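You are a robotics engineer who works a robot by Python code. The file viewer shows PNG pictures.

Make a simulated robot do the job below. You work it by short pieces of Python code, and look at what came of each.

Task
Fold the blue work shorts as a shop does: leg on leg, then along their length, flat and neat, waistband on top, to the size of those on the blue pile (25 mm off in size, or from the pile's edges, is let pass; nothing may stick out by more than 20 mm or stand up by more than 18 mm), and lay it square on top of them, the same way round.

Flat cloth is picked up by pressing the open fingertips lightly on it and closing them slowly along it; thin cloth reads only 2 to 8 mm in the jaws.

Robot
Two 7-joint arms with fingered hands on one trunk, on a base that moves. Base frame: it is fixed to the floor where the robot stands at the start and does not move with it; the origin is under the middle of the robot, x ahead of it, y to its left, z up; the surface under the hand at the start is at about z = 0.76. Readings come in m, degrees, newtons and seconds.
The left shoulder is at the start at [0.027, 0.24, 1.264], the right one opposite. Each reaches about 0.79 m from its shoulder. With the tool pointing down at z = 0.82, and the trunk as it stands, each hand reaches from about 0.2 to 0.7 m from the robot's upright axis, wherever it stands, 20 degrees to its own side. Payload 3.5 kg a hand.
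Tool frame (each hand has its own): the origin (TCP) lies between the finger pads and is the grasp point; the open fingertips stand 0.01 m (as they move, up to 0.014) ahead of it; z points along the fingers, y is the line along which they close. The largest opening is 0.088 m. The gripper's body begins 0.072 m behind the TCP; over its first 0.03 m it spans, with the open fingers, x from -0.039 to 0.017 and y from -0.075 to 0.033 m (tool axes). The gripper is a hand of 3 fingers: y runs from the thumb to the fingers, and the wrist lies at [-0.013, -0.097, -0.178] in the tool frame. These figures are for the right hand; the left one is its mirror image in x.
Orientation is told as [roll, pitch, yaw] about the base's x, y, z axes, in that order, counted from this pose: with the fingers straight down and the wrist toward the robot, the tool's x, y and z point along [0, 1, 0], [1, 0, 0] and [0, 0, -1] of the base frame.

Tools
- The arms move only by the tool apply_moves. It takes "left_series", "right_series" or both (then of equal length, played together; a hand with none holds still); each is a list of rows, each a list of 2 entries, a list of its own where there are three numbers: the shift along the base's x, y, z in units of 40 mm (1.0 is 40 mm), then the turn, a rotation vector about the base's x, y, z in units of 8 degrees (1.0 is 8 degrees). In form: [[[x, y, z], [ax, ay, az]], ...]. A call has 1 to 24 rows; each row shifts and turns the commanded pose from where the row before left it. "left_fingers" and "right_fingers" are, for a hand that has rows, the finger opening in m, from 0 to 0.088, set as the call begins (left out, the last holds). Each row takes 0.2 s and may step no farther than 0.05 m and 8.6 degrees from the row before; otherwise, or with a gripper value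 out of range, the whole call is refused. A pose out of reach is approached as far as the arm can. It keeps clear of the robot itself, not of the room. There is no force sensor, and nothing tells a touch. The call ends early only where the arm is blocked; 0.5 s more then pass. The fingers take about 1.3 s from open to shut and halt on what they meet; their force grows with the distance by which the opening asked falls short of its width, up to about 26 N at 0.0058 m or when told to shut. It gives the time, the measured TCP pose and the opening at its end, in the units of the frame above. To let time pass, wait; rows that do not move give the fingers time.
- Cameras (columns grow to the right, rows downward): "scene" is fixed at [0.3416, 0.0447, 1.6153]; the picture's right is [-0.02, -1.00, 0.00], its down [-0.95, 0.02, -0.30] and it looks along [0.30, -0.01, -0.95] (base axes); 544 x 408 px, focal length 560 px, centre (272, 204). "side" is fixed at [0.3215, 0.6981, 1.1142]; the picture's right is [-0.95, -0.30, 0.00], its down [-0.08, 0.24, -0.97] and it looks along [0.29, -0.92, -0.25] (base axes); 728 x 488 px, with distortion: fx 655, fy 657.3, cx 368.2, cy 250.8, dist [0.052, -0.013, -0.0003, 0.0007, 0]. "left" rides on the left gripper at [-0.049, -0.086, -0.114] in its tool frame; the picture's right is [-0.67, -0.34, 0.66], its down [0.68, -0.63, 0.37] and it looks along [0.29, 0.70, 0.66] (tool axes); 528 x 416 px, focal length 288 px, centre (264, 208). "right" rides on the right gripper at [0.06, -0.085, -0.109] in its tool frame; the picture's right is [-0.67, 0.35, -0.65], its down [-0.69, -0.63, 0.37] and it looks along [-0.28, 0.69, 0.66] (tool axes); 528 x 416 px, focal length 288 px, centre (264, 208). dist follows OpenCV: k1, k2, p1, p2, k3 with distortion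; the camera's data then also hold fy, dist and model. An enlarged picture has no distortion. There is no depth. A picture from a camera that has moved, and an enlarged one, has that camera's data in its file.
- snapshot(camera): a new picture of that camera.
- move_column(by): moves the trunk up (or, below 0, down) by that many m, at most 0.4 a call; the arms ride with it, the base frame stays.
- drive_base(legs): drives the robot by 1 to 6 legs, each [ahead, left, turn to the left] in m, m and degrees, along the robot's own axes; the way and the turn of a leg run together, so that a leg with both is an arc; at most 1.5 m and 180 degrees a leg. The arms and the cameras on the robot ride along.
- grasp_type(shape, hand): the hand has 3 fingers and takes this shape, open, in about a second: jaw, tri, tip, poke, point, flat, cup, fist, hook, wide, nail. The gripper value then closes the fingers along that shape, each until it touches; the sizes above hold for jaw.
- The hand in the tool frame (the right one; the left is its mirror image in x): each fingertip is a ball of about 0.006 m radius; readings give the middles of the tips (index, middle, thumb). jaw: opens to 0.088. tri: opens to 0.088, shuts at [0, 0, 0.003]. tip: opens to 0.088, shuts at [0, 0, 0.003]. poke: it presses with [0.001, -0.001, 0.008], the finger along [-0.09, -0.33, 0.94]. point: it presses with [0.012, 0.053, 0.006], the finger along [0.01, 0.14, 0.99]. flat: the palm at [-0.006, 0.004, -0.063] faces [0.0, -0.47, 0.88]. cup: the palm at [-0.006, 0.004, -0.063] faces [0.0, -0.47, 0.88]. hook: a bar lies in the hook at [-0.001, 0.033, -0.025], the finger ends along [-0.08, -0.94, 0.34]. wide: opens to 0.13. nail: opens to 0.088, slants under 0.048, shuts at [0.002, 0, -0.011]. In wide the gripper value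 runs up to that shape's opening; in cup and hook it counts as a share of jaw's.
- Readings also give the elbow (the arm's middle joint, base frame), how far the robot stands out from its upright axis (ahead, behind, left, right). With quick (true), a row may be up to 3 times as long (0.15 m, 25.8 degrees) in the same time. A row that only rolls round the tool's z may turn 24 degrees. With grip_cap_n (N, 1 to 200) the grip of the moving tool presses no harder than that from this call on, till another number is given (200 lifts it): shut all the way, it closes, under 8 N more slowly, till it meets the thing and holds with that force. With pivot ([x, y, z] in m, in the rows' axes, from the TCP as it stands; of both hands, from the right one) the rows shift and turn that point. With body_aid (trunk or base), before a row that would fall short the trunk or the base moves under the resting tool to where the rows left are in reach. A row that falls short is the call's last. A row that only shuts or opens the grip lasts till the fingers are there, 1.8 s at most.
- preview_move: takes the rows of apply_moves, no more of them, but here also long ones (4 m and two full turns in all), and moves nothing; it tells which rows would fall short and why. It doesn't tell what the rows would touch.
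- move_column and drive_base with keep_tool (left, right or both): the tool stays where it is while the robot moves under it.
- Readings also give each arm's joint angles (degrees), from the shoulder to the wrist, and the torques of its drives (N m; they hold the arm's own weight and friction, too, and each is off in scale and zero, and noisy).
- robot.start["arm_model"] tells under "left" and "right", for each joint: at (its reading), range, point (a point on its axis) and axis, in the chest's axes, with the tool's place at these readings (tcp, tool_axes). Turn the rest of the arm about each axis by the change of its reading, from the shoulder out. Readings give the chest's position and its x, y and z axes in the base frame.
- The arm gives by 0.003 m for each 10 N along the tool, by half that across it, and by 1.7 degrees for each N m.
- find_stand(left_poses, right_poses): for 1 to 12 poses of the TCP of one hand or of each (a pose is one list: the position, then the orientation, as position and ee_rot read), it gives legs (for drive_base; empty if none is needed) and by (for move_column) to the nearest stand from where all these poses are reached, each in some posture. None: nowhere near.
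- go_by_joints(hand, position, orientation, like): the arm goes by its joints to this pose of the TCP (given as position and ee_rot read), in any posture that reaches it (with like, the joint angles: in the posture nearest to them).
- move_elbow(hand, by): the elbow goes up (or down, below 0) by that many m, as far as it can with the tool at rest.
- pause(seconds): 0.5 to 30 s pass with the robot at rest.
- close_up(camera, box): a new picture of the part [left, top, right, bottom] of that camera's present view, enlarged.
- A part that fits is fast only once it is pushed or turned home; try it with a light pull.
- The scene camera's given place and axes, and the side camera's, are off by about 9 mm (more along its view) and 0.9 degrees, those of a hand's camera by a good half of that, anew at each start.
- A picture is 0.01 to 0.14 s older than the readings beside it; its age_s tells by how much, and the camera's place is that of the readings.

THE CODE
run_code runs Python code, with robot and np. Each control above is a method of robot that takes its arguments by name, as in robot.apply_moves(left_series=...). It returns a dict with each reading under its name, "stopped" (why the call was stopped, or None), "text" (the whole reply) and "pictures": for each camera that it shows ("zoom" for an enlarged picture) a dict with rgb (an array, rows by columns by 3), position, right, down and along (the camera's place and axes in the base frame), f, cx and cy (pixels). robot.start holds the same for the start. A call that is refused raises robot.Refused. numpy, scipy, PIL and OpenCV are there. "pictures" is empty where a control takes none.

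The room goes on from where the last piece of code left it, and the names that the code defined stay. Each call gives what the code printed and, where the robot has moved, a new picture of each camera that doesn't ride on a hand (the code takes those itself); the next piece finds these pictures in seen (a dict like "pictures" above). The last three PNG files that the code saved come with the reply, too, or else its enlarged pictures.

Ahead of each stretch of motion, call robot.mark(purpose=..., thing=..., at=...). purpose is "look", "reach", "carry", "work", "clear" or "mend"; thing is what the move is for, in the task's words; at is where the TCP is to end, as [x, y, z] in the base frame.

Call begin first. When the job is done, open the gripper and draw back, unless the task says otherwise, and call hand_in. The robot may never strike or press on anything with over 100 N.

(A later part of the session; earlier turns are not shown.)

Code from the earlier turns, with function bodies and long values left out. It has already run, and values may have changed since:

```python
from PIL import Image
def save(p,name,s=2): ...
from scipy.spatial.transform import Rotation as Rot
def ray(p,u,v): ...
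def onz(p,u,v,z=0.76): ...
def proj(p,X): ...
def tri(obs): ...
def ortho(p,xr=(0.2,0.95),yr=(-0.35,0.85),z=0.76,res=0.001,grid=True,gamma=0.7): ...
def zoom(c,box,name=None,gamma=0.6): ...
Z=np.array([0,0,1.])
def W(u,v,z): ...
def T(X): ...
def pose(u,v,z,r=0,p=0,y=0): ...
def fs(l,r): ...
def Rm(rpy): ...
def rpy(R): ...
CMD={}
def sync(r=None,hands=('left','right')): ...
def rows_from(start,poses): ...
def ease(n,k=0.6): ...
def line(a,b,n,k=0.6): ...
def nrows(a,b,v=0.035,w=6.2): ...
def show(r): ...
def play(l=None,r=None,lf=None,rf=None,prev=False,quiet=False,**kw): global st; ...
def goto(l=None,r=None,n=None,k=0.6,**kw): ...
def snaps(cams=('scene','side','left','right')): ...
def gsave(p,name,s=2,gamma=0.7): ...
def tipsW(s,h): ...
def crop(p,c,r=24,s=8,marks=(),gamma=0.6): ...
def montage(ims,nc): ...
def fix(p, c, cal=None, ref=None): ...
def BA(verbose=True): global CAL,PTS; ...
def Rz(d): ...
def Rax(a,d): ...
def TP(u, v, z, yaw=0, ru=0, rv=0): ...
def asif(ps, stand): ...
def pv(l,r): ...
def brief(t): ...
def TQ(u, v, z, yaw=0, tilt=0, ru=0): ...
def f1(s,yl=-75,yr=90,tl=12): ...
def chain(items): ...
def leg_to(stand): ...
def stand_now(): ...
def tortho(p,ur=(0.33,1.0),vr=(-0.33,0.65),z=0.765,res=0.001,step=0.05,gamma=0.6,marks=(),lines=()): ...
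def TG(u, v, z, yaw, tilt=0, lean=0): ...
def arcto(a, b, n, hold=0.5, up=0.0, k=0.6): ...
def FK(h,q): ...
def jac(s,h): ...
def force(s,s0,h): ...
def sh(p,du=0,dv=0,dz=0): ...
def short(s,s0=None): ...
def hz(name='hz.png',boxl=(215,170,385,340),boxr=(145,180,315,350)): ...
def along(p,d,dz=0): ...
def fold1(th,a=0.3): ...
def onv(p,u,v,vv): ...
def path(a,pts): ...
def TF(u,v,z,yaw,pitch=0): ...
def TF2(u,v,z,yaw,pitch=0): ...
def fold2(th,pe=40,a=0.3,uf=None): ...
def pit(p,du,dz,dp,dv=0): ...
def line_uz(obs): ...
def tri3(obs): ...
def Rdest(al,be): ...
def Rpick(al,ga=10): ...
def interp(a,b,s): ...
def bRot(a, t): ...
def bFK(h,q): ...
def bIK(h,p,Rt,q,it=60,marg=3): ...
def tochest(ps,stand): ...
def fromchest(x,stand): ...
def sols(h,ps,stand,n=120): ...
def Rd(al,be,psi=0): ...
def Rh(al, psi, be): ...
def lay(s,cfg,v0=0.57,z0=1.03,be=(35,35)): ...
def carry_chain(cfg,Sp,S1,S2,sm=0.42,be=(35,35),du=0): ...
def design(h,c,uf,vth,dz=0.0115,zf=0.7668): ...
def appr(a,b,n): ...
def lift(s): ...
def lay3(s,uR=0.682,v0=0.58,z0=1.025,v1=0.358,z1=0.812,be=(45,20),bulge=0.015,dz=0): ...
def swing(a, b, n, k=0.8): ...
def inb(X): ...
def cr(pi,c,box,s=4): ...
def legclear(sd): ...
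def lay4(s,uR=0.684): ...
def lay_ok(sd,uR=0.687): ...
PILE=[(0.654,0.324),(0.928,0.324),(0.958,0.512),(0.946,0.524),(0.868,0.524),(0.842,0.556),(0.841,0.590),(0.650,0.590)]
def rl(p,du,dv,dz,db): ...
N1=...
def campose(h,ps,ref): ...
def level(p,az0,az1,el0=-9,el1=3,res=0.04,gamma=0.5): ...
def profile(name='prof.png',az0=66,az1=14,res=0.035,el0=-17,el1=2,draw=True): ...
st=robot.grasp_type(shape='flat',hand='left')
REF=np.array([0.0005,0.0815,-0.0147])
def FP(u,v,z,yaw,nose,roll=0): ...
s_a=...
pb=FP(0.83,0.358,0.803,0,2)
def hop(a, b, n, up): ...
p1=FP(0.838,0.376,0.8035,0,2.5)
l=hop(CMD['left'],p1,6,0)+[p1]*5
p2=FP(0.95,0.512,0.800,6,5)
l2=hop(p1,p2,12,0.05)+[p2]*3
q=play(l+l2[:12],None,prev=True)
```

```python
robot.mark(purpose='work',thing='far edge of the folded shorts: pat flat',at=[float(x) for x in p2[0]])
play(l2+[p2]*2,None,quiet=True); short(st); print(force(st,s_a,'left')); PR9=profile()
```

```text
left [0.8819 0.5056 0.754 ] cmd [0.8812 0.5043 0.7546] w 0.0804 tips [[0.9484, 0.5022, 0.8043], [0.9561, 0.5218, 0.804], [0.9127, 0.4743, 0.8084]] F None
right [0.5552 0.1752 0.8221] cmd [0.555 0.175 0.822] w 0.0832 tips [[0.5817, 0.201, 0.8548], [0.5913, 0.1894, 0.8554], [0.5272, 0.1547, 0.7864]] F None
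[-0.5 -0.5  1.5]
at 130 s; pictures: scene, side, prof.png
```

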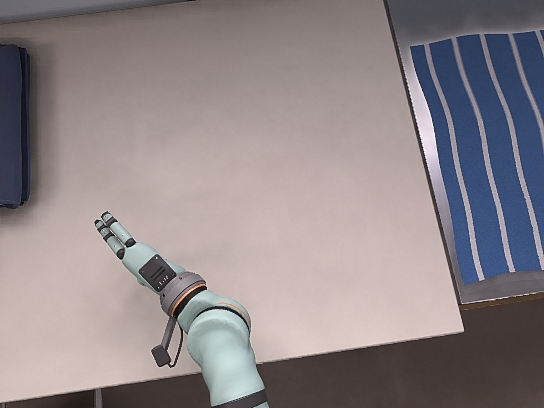

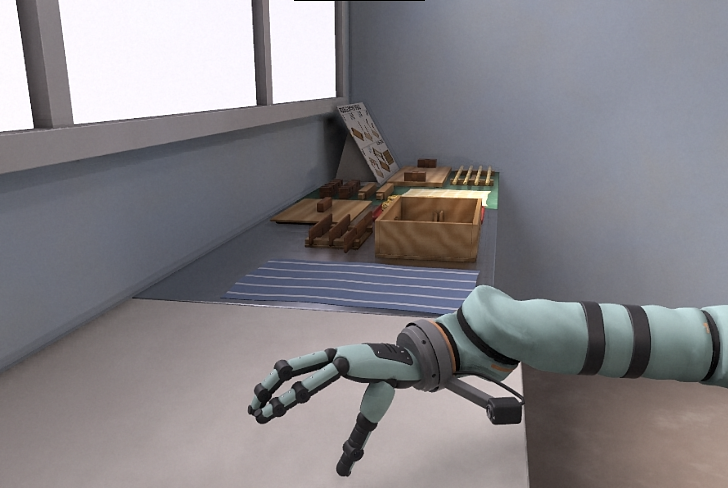

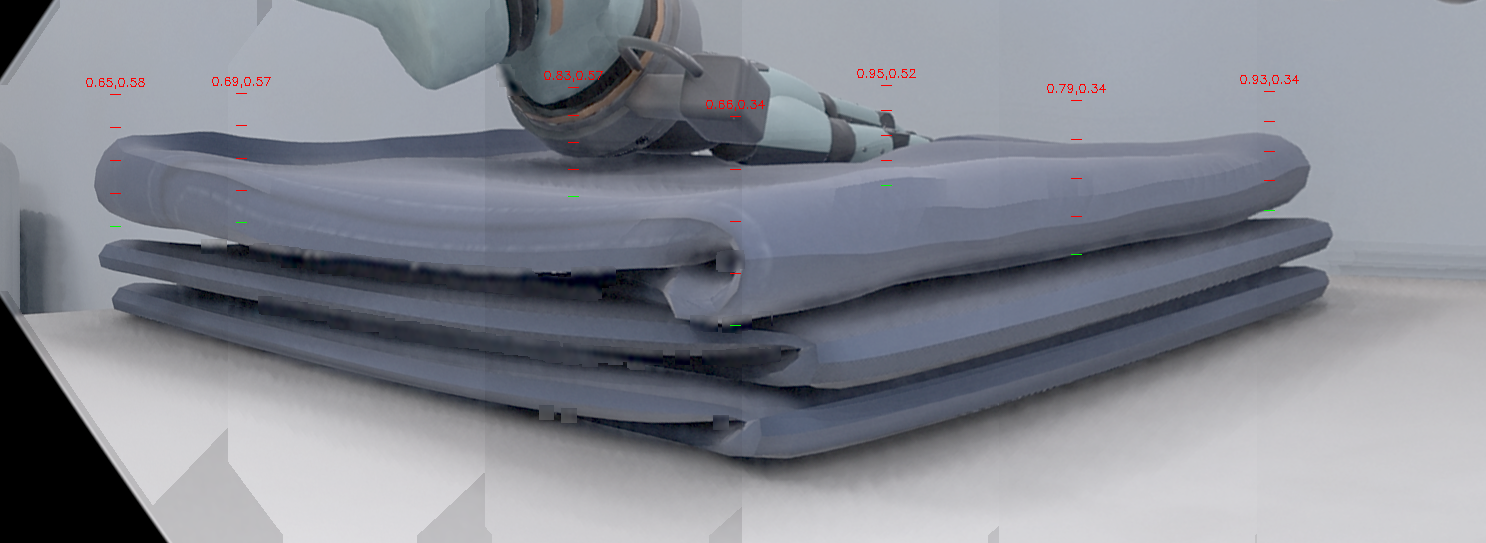

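```python
p3=FP(0.745,0.619,0.7985,14,5)
l3=hop(p2,p3,13,0.05)+[p3]*5
q=play(l3[:13],None,prev=True)
if 'every row' in q['text']:
    robot.mark(purpose='work',thing='waistband of the folded shorts: pat flat',at=[float(x) for x in p3[0]])
    play(l3,None,quiet=True); short(st); print(st['left_elbow']); PR10=profile()
```

```text
every row is in reach
left fingertips at the last pose, as now bent (base frame): [[0.662, 0.697, 0.802], [0.665, 0.719, 0.802], [0.636, 0.661, 0.807]]
Traceback (most recent call last):
  File "code84", line 7, in <module>
    play(l3,None,quiet=True); short(st); print(st['left_elbow']); PR10=profile()
    ~~~~^^^^^^^^^^^^^^^^^^^^
  File "code8", line 38, in play
    q=robot.apply_moves(**a,**kw); st=q; LOG.append(q)
Refused: row 7 steps farther than a row can; nothing moved
at 130 s; pictures: scene, side
```

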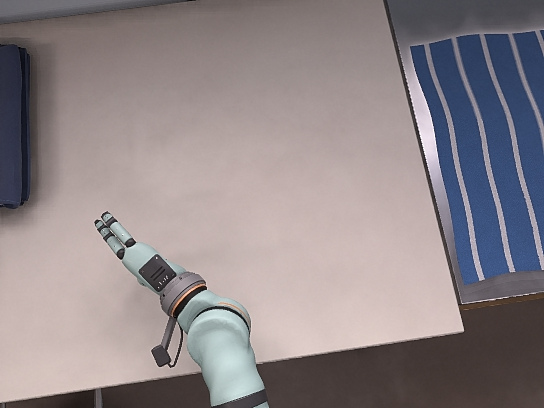

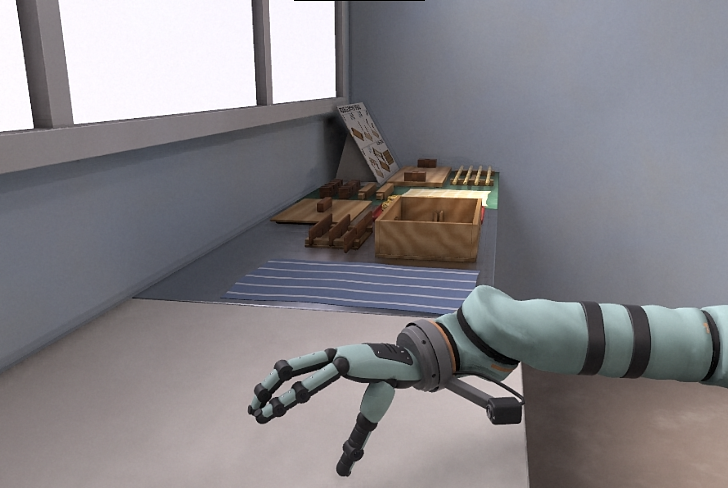

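```python
l3=hop(p2,p3,17,0.05)+[p3]*5
print(max(np.linalg.norm(x[0]) for x in rows_from(CMD['left'],l3))*0.04)
robot.mark(purpose='work',thing='waistband of the folded shorts: pat flat',at=[float(x) for x in p3[0]])
play(l3,None,quiet=True); short(st); print(st['left_elbow']); PR10=profile()
```

```text
0.0387281905033989
left [0.6785 0.6028 0.7524] cmd [0.6779 0.6018 0.7531] w 0.0804 tips [[0.7448, 0.6091, 0.8026], [0.7497, 0.6296, 0.8022], [0.7134, 0.5765, 0.8069]] F None
right [0.5553 0.1753 0.822 ] cmd [0.555 0.175 0.822] w 0.0832 tips [[0.5818, 0.2011, 0.8547], [0.5914, 0.1894, 0.8553], [0.5273, 0.1548, 0.7863]] F None
[0.449, 0.927, 0.886]
at 135 s; pictures: scene, side, prof.png
```

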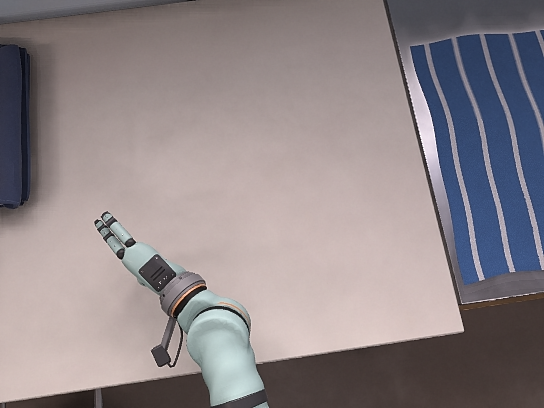

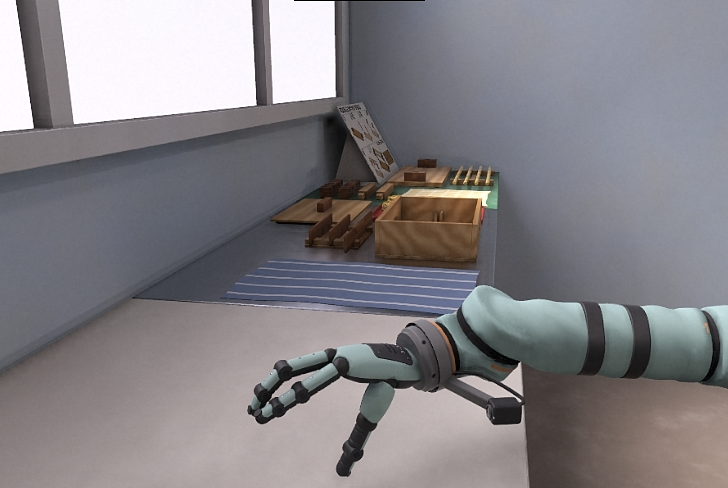

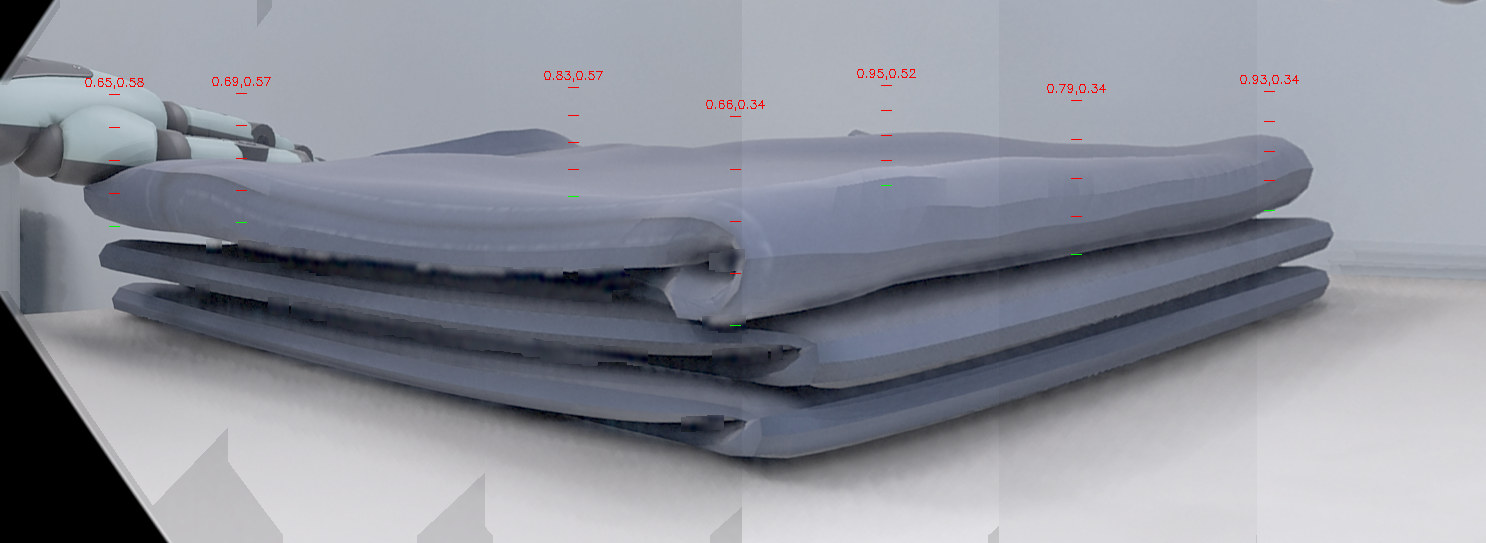

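```python
tl=TF2(0.63,0.62,1.0,-22,-5)
cpz=campose('left',tl,N1); print(T(cpz['position']),[proj(cpz,W(u,v,0.81)).round(0).tolist() for u,v in PILE])
a=CMD['left']; rv=Rot.from_matrix(tl[1]@a[1].T).as_rotvec(); d=tl[0]-a[0]
l=[(a[0]+d*np.array([s**2,s**2,s]),Rot.from_rotvec(rv*s**1.7).as_matrix()@a[1]) for s in ease(12,0.7)]
print([T(p[0]+p[1]@REF).round(3).tolist() for p in l[:5]], max(np.linalg.norm(x[1]) for x in rows_from(a,l))*8)
q=play(l,None,prev=True)
if 'every row' in q['text']:
    robot.mark(purpose='clear',thing='folded blue work shorts on the blue pile',at=[float(x) for x in tl[0]])
    play(l,None,quiet=True); short(st)
    PR11=profile(); N5=snaps(); gsave(N5['left'],'l.png')
    Image.fromarray(tortho(fix(N5['left'],'left'),(0.6,1.0),(0.28,0.64),0.803,0.0005,0.02,lines=[PILE])).save('o1.png')
```

```text
[0.5373 0.5956 1.12  ] [[509.0, 27.0], [311.0, 40.0], [249.0, 136.0], [250.0, 144.0], [279.0, 154.0], [280.0, 176.0], [270.0, 197.0], [386.0, 257.0]]
[[0.745, 0.619, 0.808], [0.745, 0.618, 0.823], [0.745, 0.617, 0.842], [0.745, 0.615, 0.864], [0.744, 0.613, 0.887]] 6.213191358242337
every row is in reach
left fingertips at the last pose, as now bent (base frame): [[0.624, 0.664, 1.013], [0.637, 0.68, 1.008], [0.588, 0.649, 1.035]]
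left [0.6301 0.6206 0.9999] cmd [0.63 0.62 1.  ] w 0.0804 tips [[0.7022, 0.5809, 1.0131], [0.7169, 0.5951, 1.0083], [0.6637, 0.5704, 1.035]] F None
right [0.5554 0.1756 0.8221] cmd [0.555 0.175 0.822] w 0.0832 tips [[0.5819, 0.2014, 0.8548], [0.5915, 0.1897, 0.8554], [0.5273, 0.1551, 0.7864]] F None
at 138 s; pictures: scene, side, prof.png, l.png, o1.png
```

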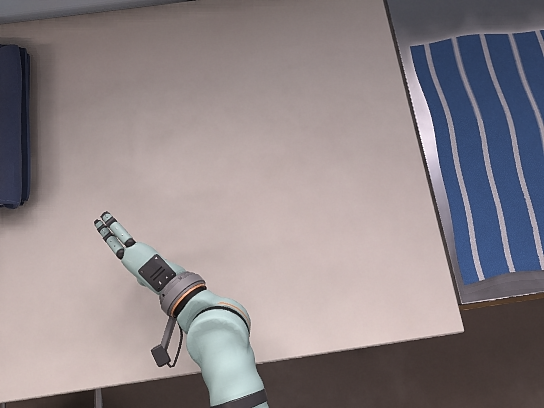

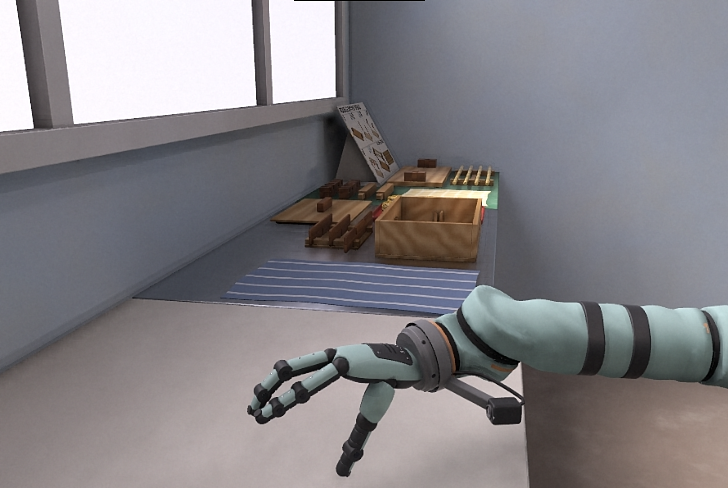

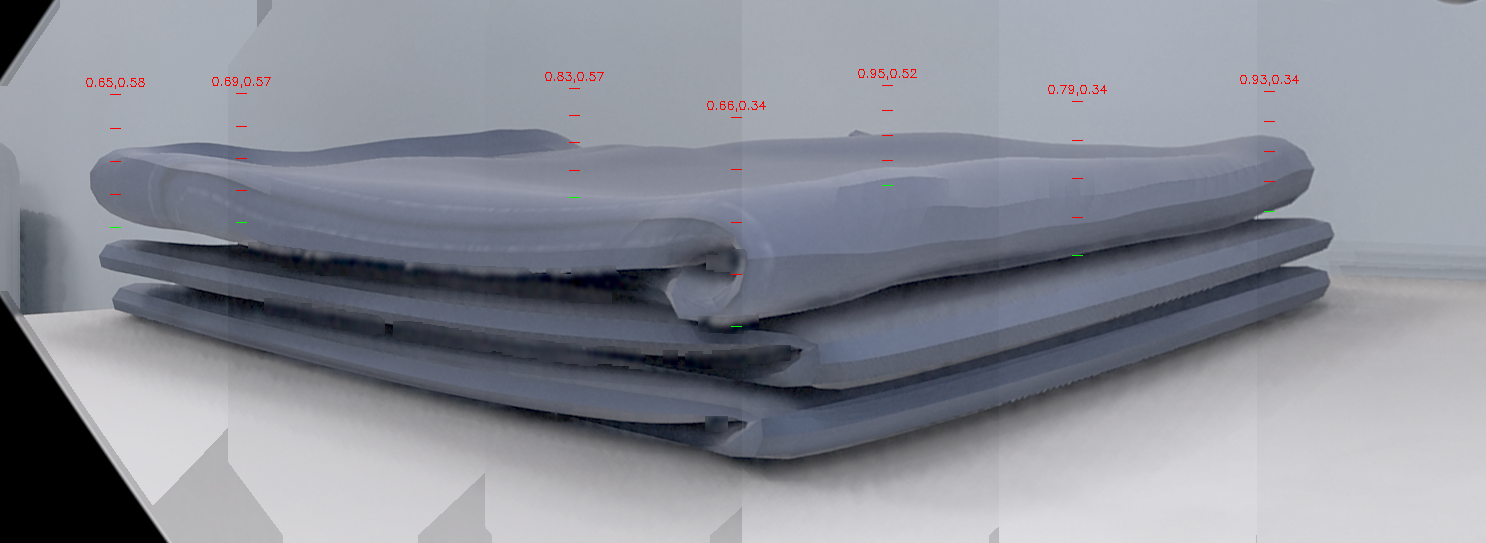

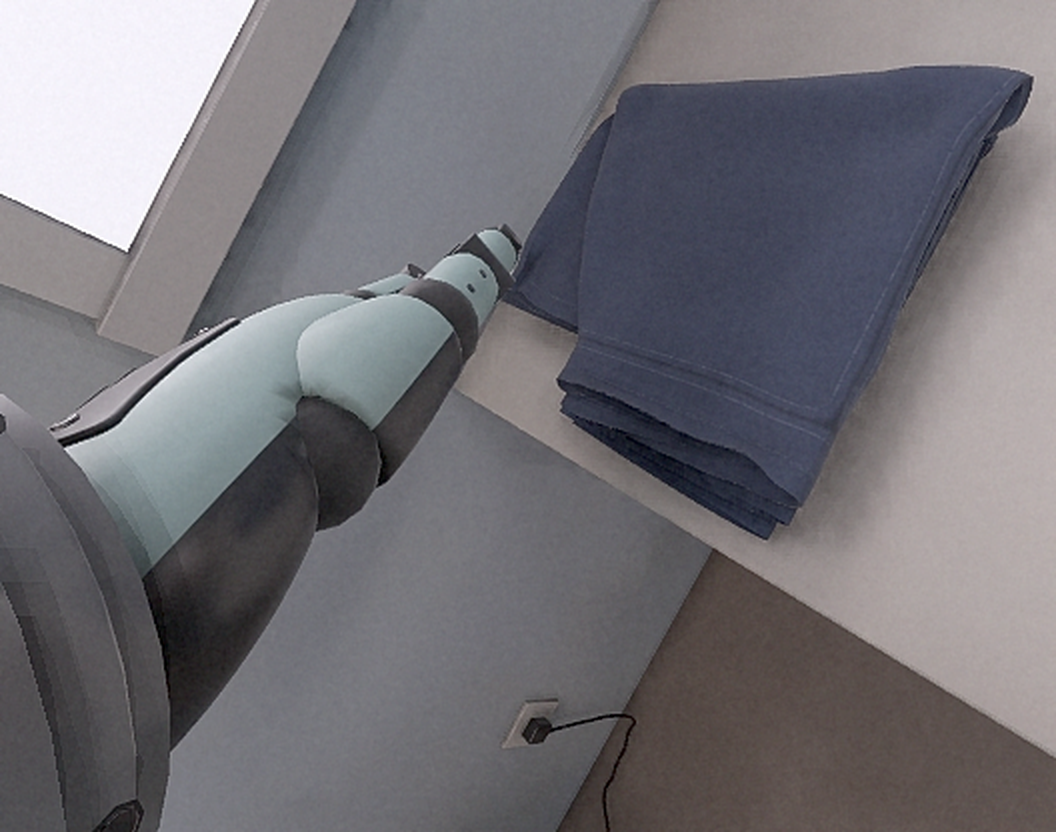

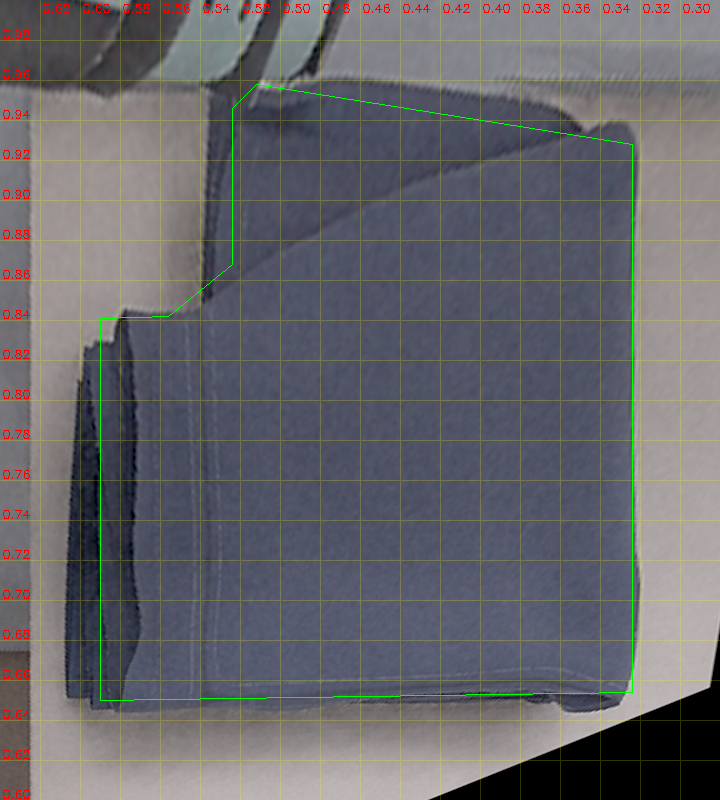

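```python
import inspect
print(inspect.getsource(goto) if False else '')
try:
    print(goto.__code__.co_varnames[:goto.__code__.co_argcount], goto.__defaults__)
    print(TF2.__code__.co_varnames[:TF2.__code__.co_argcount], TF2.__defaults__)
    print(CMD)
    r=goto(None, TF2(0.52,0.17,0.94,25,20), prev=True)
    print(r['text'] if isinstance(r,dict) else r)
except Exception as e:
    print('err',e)
```

```text
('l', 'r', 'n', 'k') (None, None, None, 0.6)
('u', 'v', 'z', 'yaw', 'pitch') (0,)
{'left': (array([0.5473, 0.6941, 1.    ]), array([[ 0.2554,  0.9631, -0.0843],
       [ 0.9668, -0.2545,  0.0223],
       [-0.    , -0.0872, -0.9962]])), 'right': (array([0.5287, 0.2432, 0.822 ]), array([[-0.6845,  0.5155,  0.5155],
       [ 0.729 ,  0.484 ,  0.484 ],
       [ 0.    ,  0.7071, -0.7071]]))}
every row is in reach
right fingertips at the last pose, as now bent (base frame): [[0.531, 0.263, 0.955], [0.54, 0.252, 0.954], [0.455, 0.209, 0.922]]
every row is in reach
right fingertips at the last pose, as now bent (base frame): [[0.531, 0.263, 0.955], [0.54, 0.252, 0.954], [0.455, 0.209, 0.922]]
at 138 s; pictures: scene, side
```

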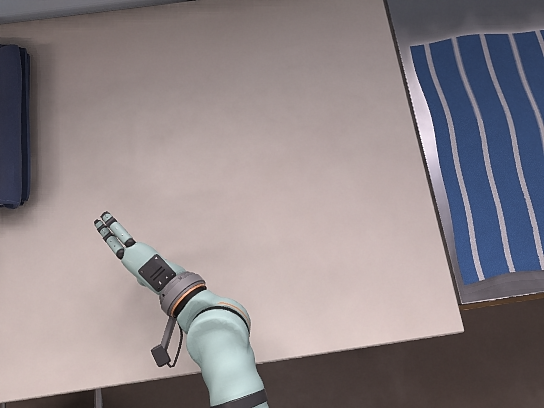

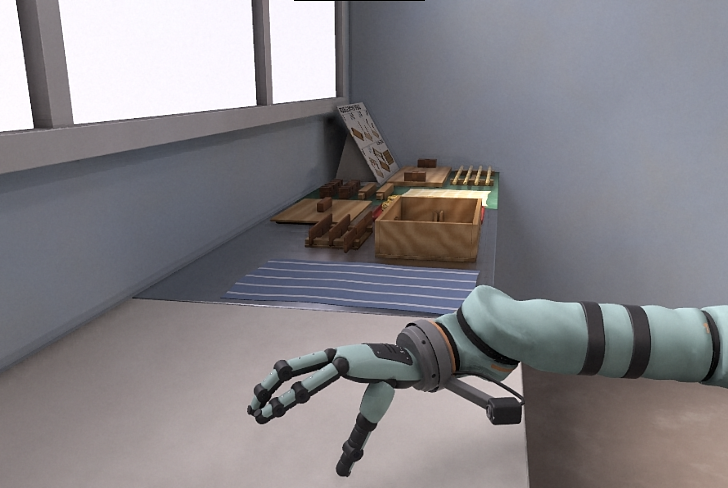

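```python
robot.mark(purpose='clear', thing='blue work shorts', at=[float(x) for x in W(0.52,0.17,0.94)])
r=goto(None, TF2(0.52,0.17,0.94,25,20))
print(r['text'][:600] if isinstance(r,dict) else r)
r=robot.grasp_type(shape='jaw', hand='left')
print(r['text'][:900])
from PIL import Image
for c in ['left','right']:
    p=robot.snapshot(camera=c)['pictures'][c]
    Image.fromarray(np.asarray(p['rgb']).astype('uint8')).resize((1056,832)).save(f'final_{c}.png')
```

```text
t 139.1 stopped None
left pos [0.5476, 0.6945, 0.9994] uvz [0.6303 0.6204 0.9994] rot [0.0, 5.0, -14.6] w 0.0804 
   q [85.8, 88.8, -22.9, 124.1, 135.0, -128.0, 106.5] tau [7.62, 6.05, 5.01, -1.95, -0.2, -0.02, 0.07] elbow [0.424, 0.977, 1.051] 
   tips [[-0.01, 0.0803, -0.0203], [0.0087, 0.089, -0.0162], [-0.0341, 0.0467, -0.0393]]
right pos [0.4948, 0.2345, 0.9405] uvz [0.5203 0.1706 0.9405] rot [-0.1, -19.9, 32.2] w 0.0832 
   q [89.9, 89.3, -55.5, 113.1, 118.6, -44.5, 5.4] tau [8.05, 5.27, 6.49, -0.96, 0.16, 0.57, -0.02] elbow [0.105, 0.034, 1.046] 
   tips [[0.0053, 0.049, 0.0026], [-0.0098, 0.0501, 0.0028], [0.0, -0.0498, 0.0009]]
base [0.0024, 0.5966, -18.9] chest [0.078, 0.5693, 0.995] [[0.8861, -0.3063, -0.3479], [0.3267, 0.9451, -0.0001], [0.3288, -0.1136, 0.9375]] out [0.63, 0.26, 0.57, 0.56] [-0.088, 0.367]
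clock: 139.1
left_position: [0.5476, 0.6945, 0.9994]
left_ee_rot: [0.0, 5.0, -14.6]
left_gripper_width: 0.0804
left_shape: flat
left_fingertips: [[-0.01, 0.0803, -0.0203], [0.0087, 0.089, -0.0162], [-0.0341, 0.0467, -0.0393]]
left_joint angles: [85.8, 88.8, -22.9, 124.1, 135.0, -128.0, 106.5]
left_joint torques: [7.62, 6.05, 5.01, -1.95, -0.2, -0.02, 0.07]
left_elbow: [0.424, 0.977, 1.051]
right_position: [0.4948, 0.2345, 0.9405]
right_ee_rot: [-0.1, -19.9, 32.2]
right_gripper_width: 0.0832
right_shape: jaw
right_fingertips: [[0.0053, 0.049, 0.0026], [-0.0098, 0.0501, 0.0028], [0.0, -0.0498, 0
clock: 140.0
left_position: [0.5475, 0.6945, 0.9996]
left_ee_rot: [0.0, 5.0, -14.6]
left_gripper_width: 0.0824
left_shape: jaw
left_fingertips: [[-0.0048, 0.0513, 0.0003], [0.0086, 0.0505, 0.003], [-0.0089, -0.043, 0.0027]]
left_joint angles: [85.7, 88.8, -22.9, 124.1, 135.0, -128.0, 106.5]
left_joint torques: [7.51, 5.76, 4.85, -2.25, -0.21, -0.07, 0.06]
left_elbow: [0.424, 0.978, 1.051]
right_position: [0.4949, 0.2342, 0.9401]
right_ee_rot: [-0.1, -20.0, 32.3]
right_gripper_width: 0.0832
right_shape: jaw
right_fingertips: [[0.0053, 0.049, 0.0026], [-0.0098, 0.0501, 0.0028], [0.0, -0.0498, 0.0009]]
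right_joint angles: [89.7, 89.3, -55.4, 113.1, 118.9, -44.4, 5.0]
right_joint torques: [8.41, 5.63, 6.38, -0.7, 0.07, 0.54, 0.02]
right_elbow: [0.105, 0.034, 1.046]
trunk travel left (down, up): [-0.088, 0.367]
robot x, y, heading: [0.0024, 0.5966, -18.9]
stands out: [0.63, 0.26, 0.57, 0.56]
at 140 s; pictures: scene, side, final_left.png, final_right.png
```

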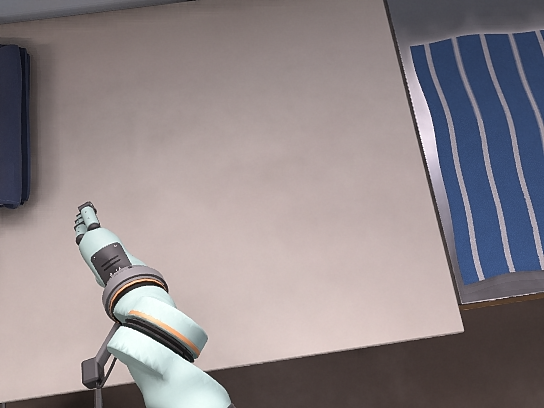

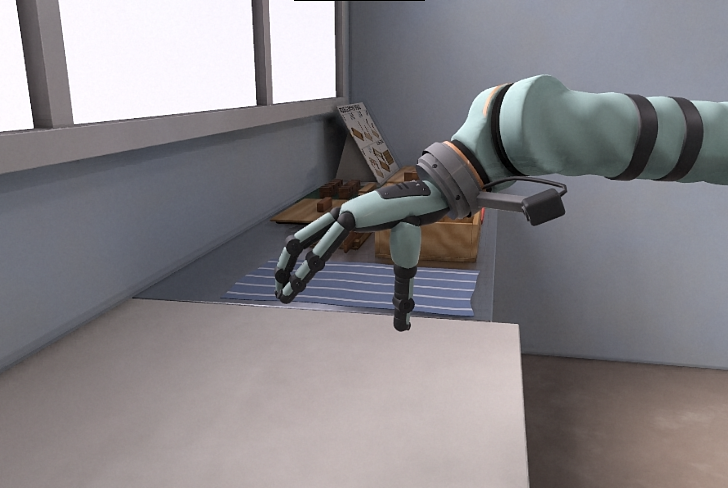

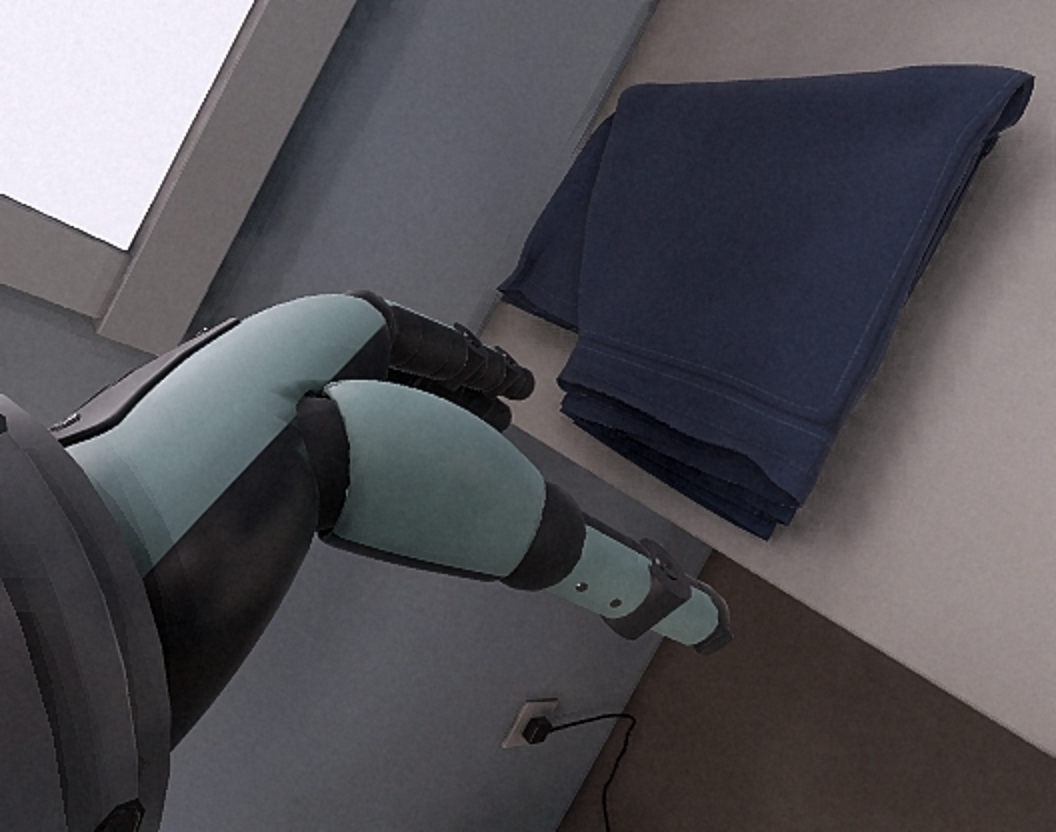

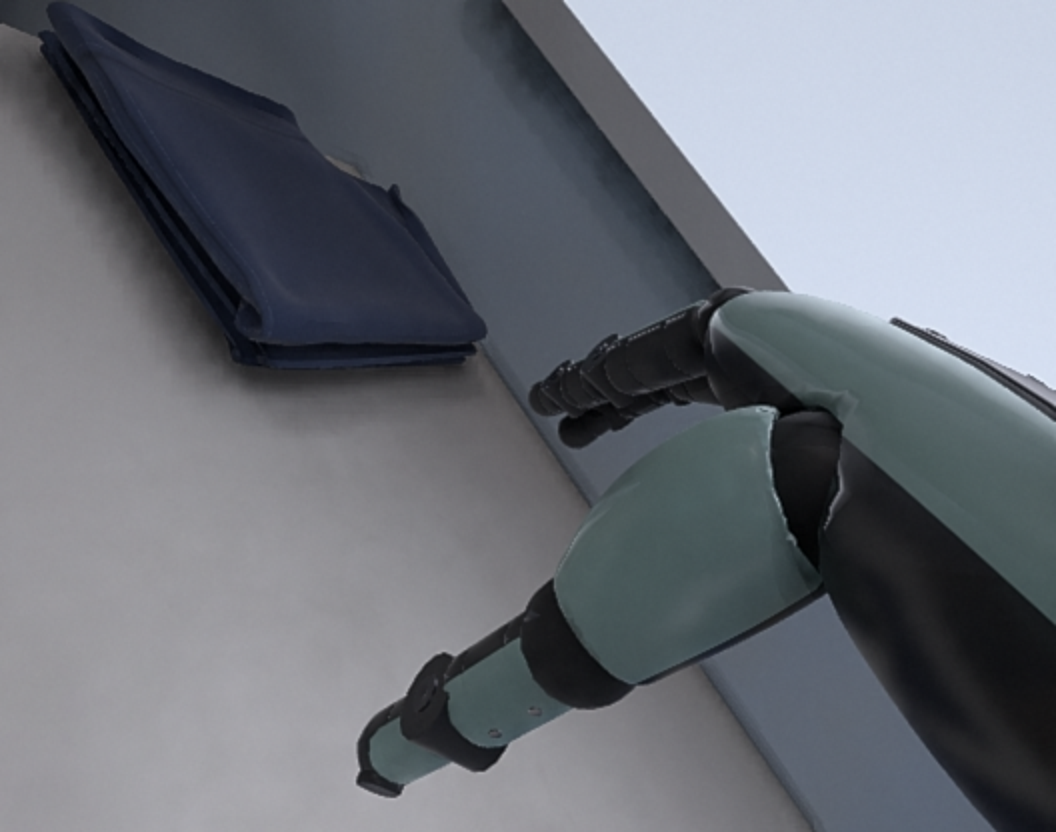

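Request:
hand_in()

```text
Handed in.
```

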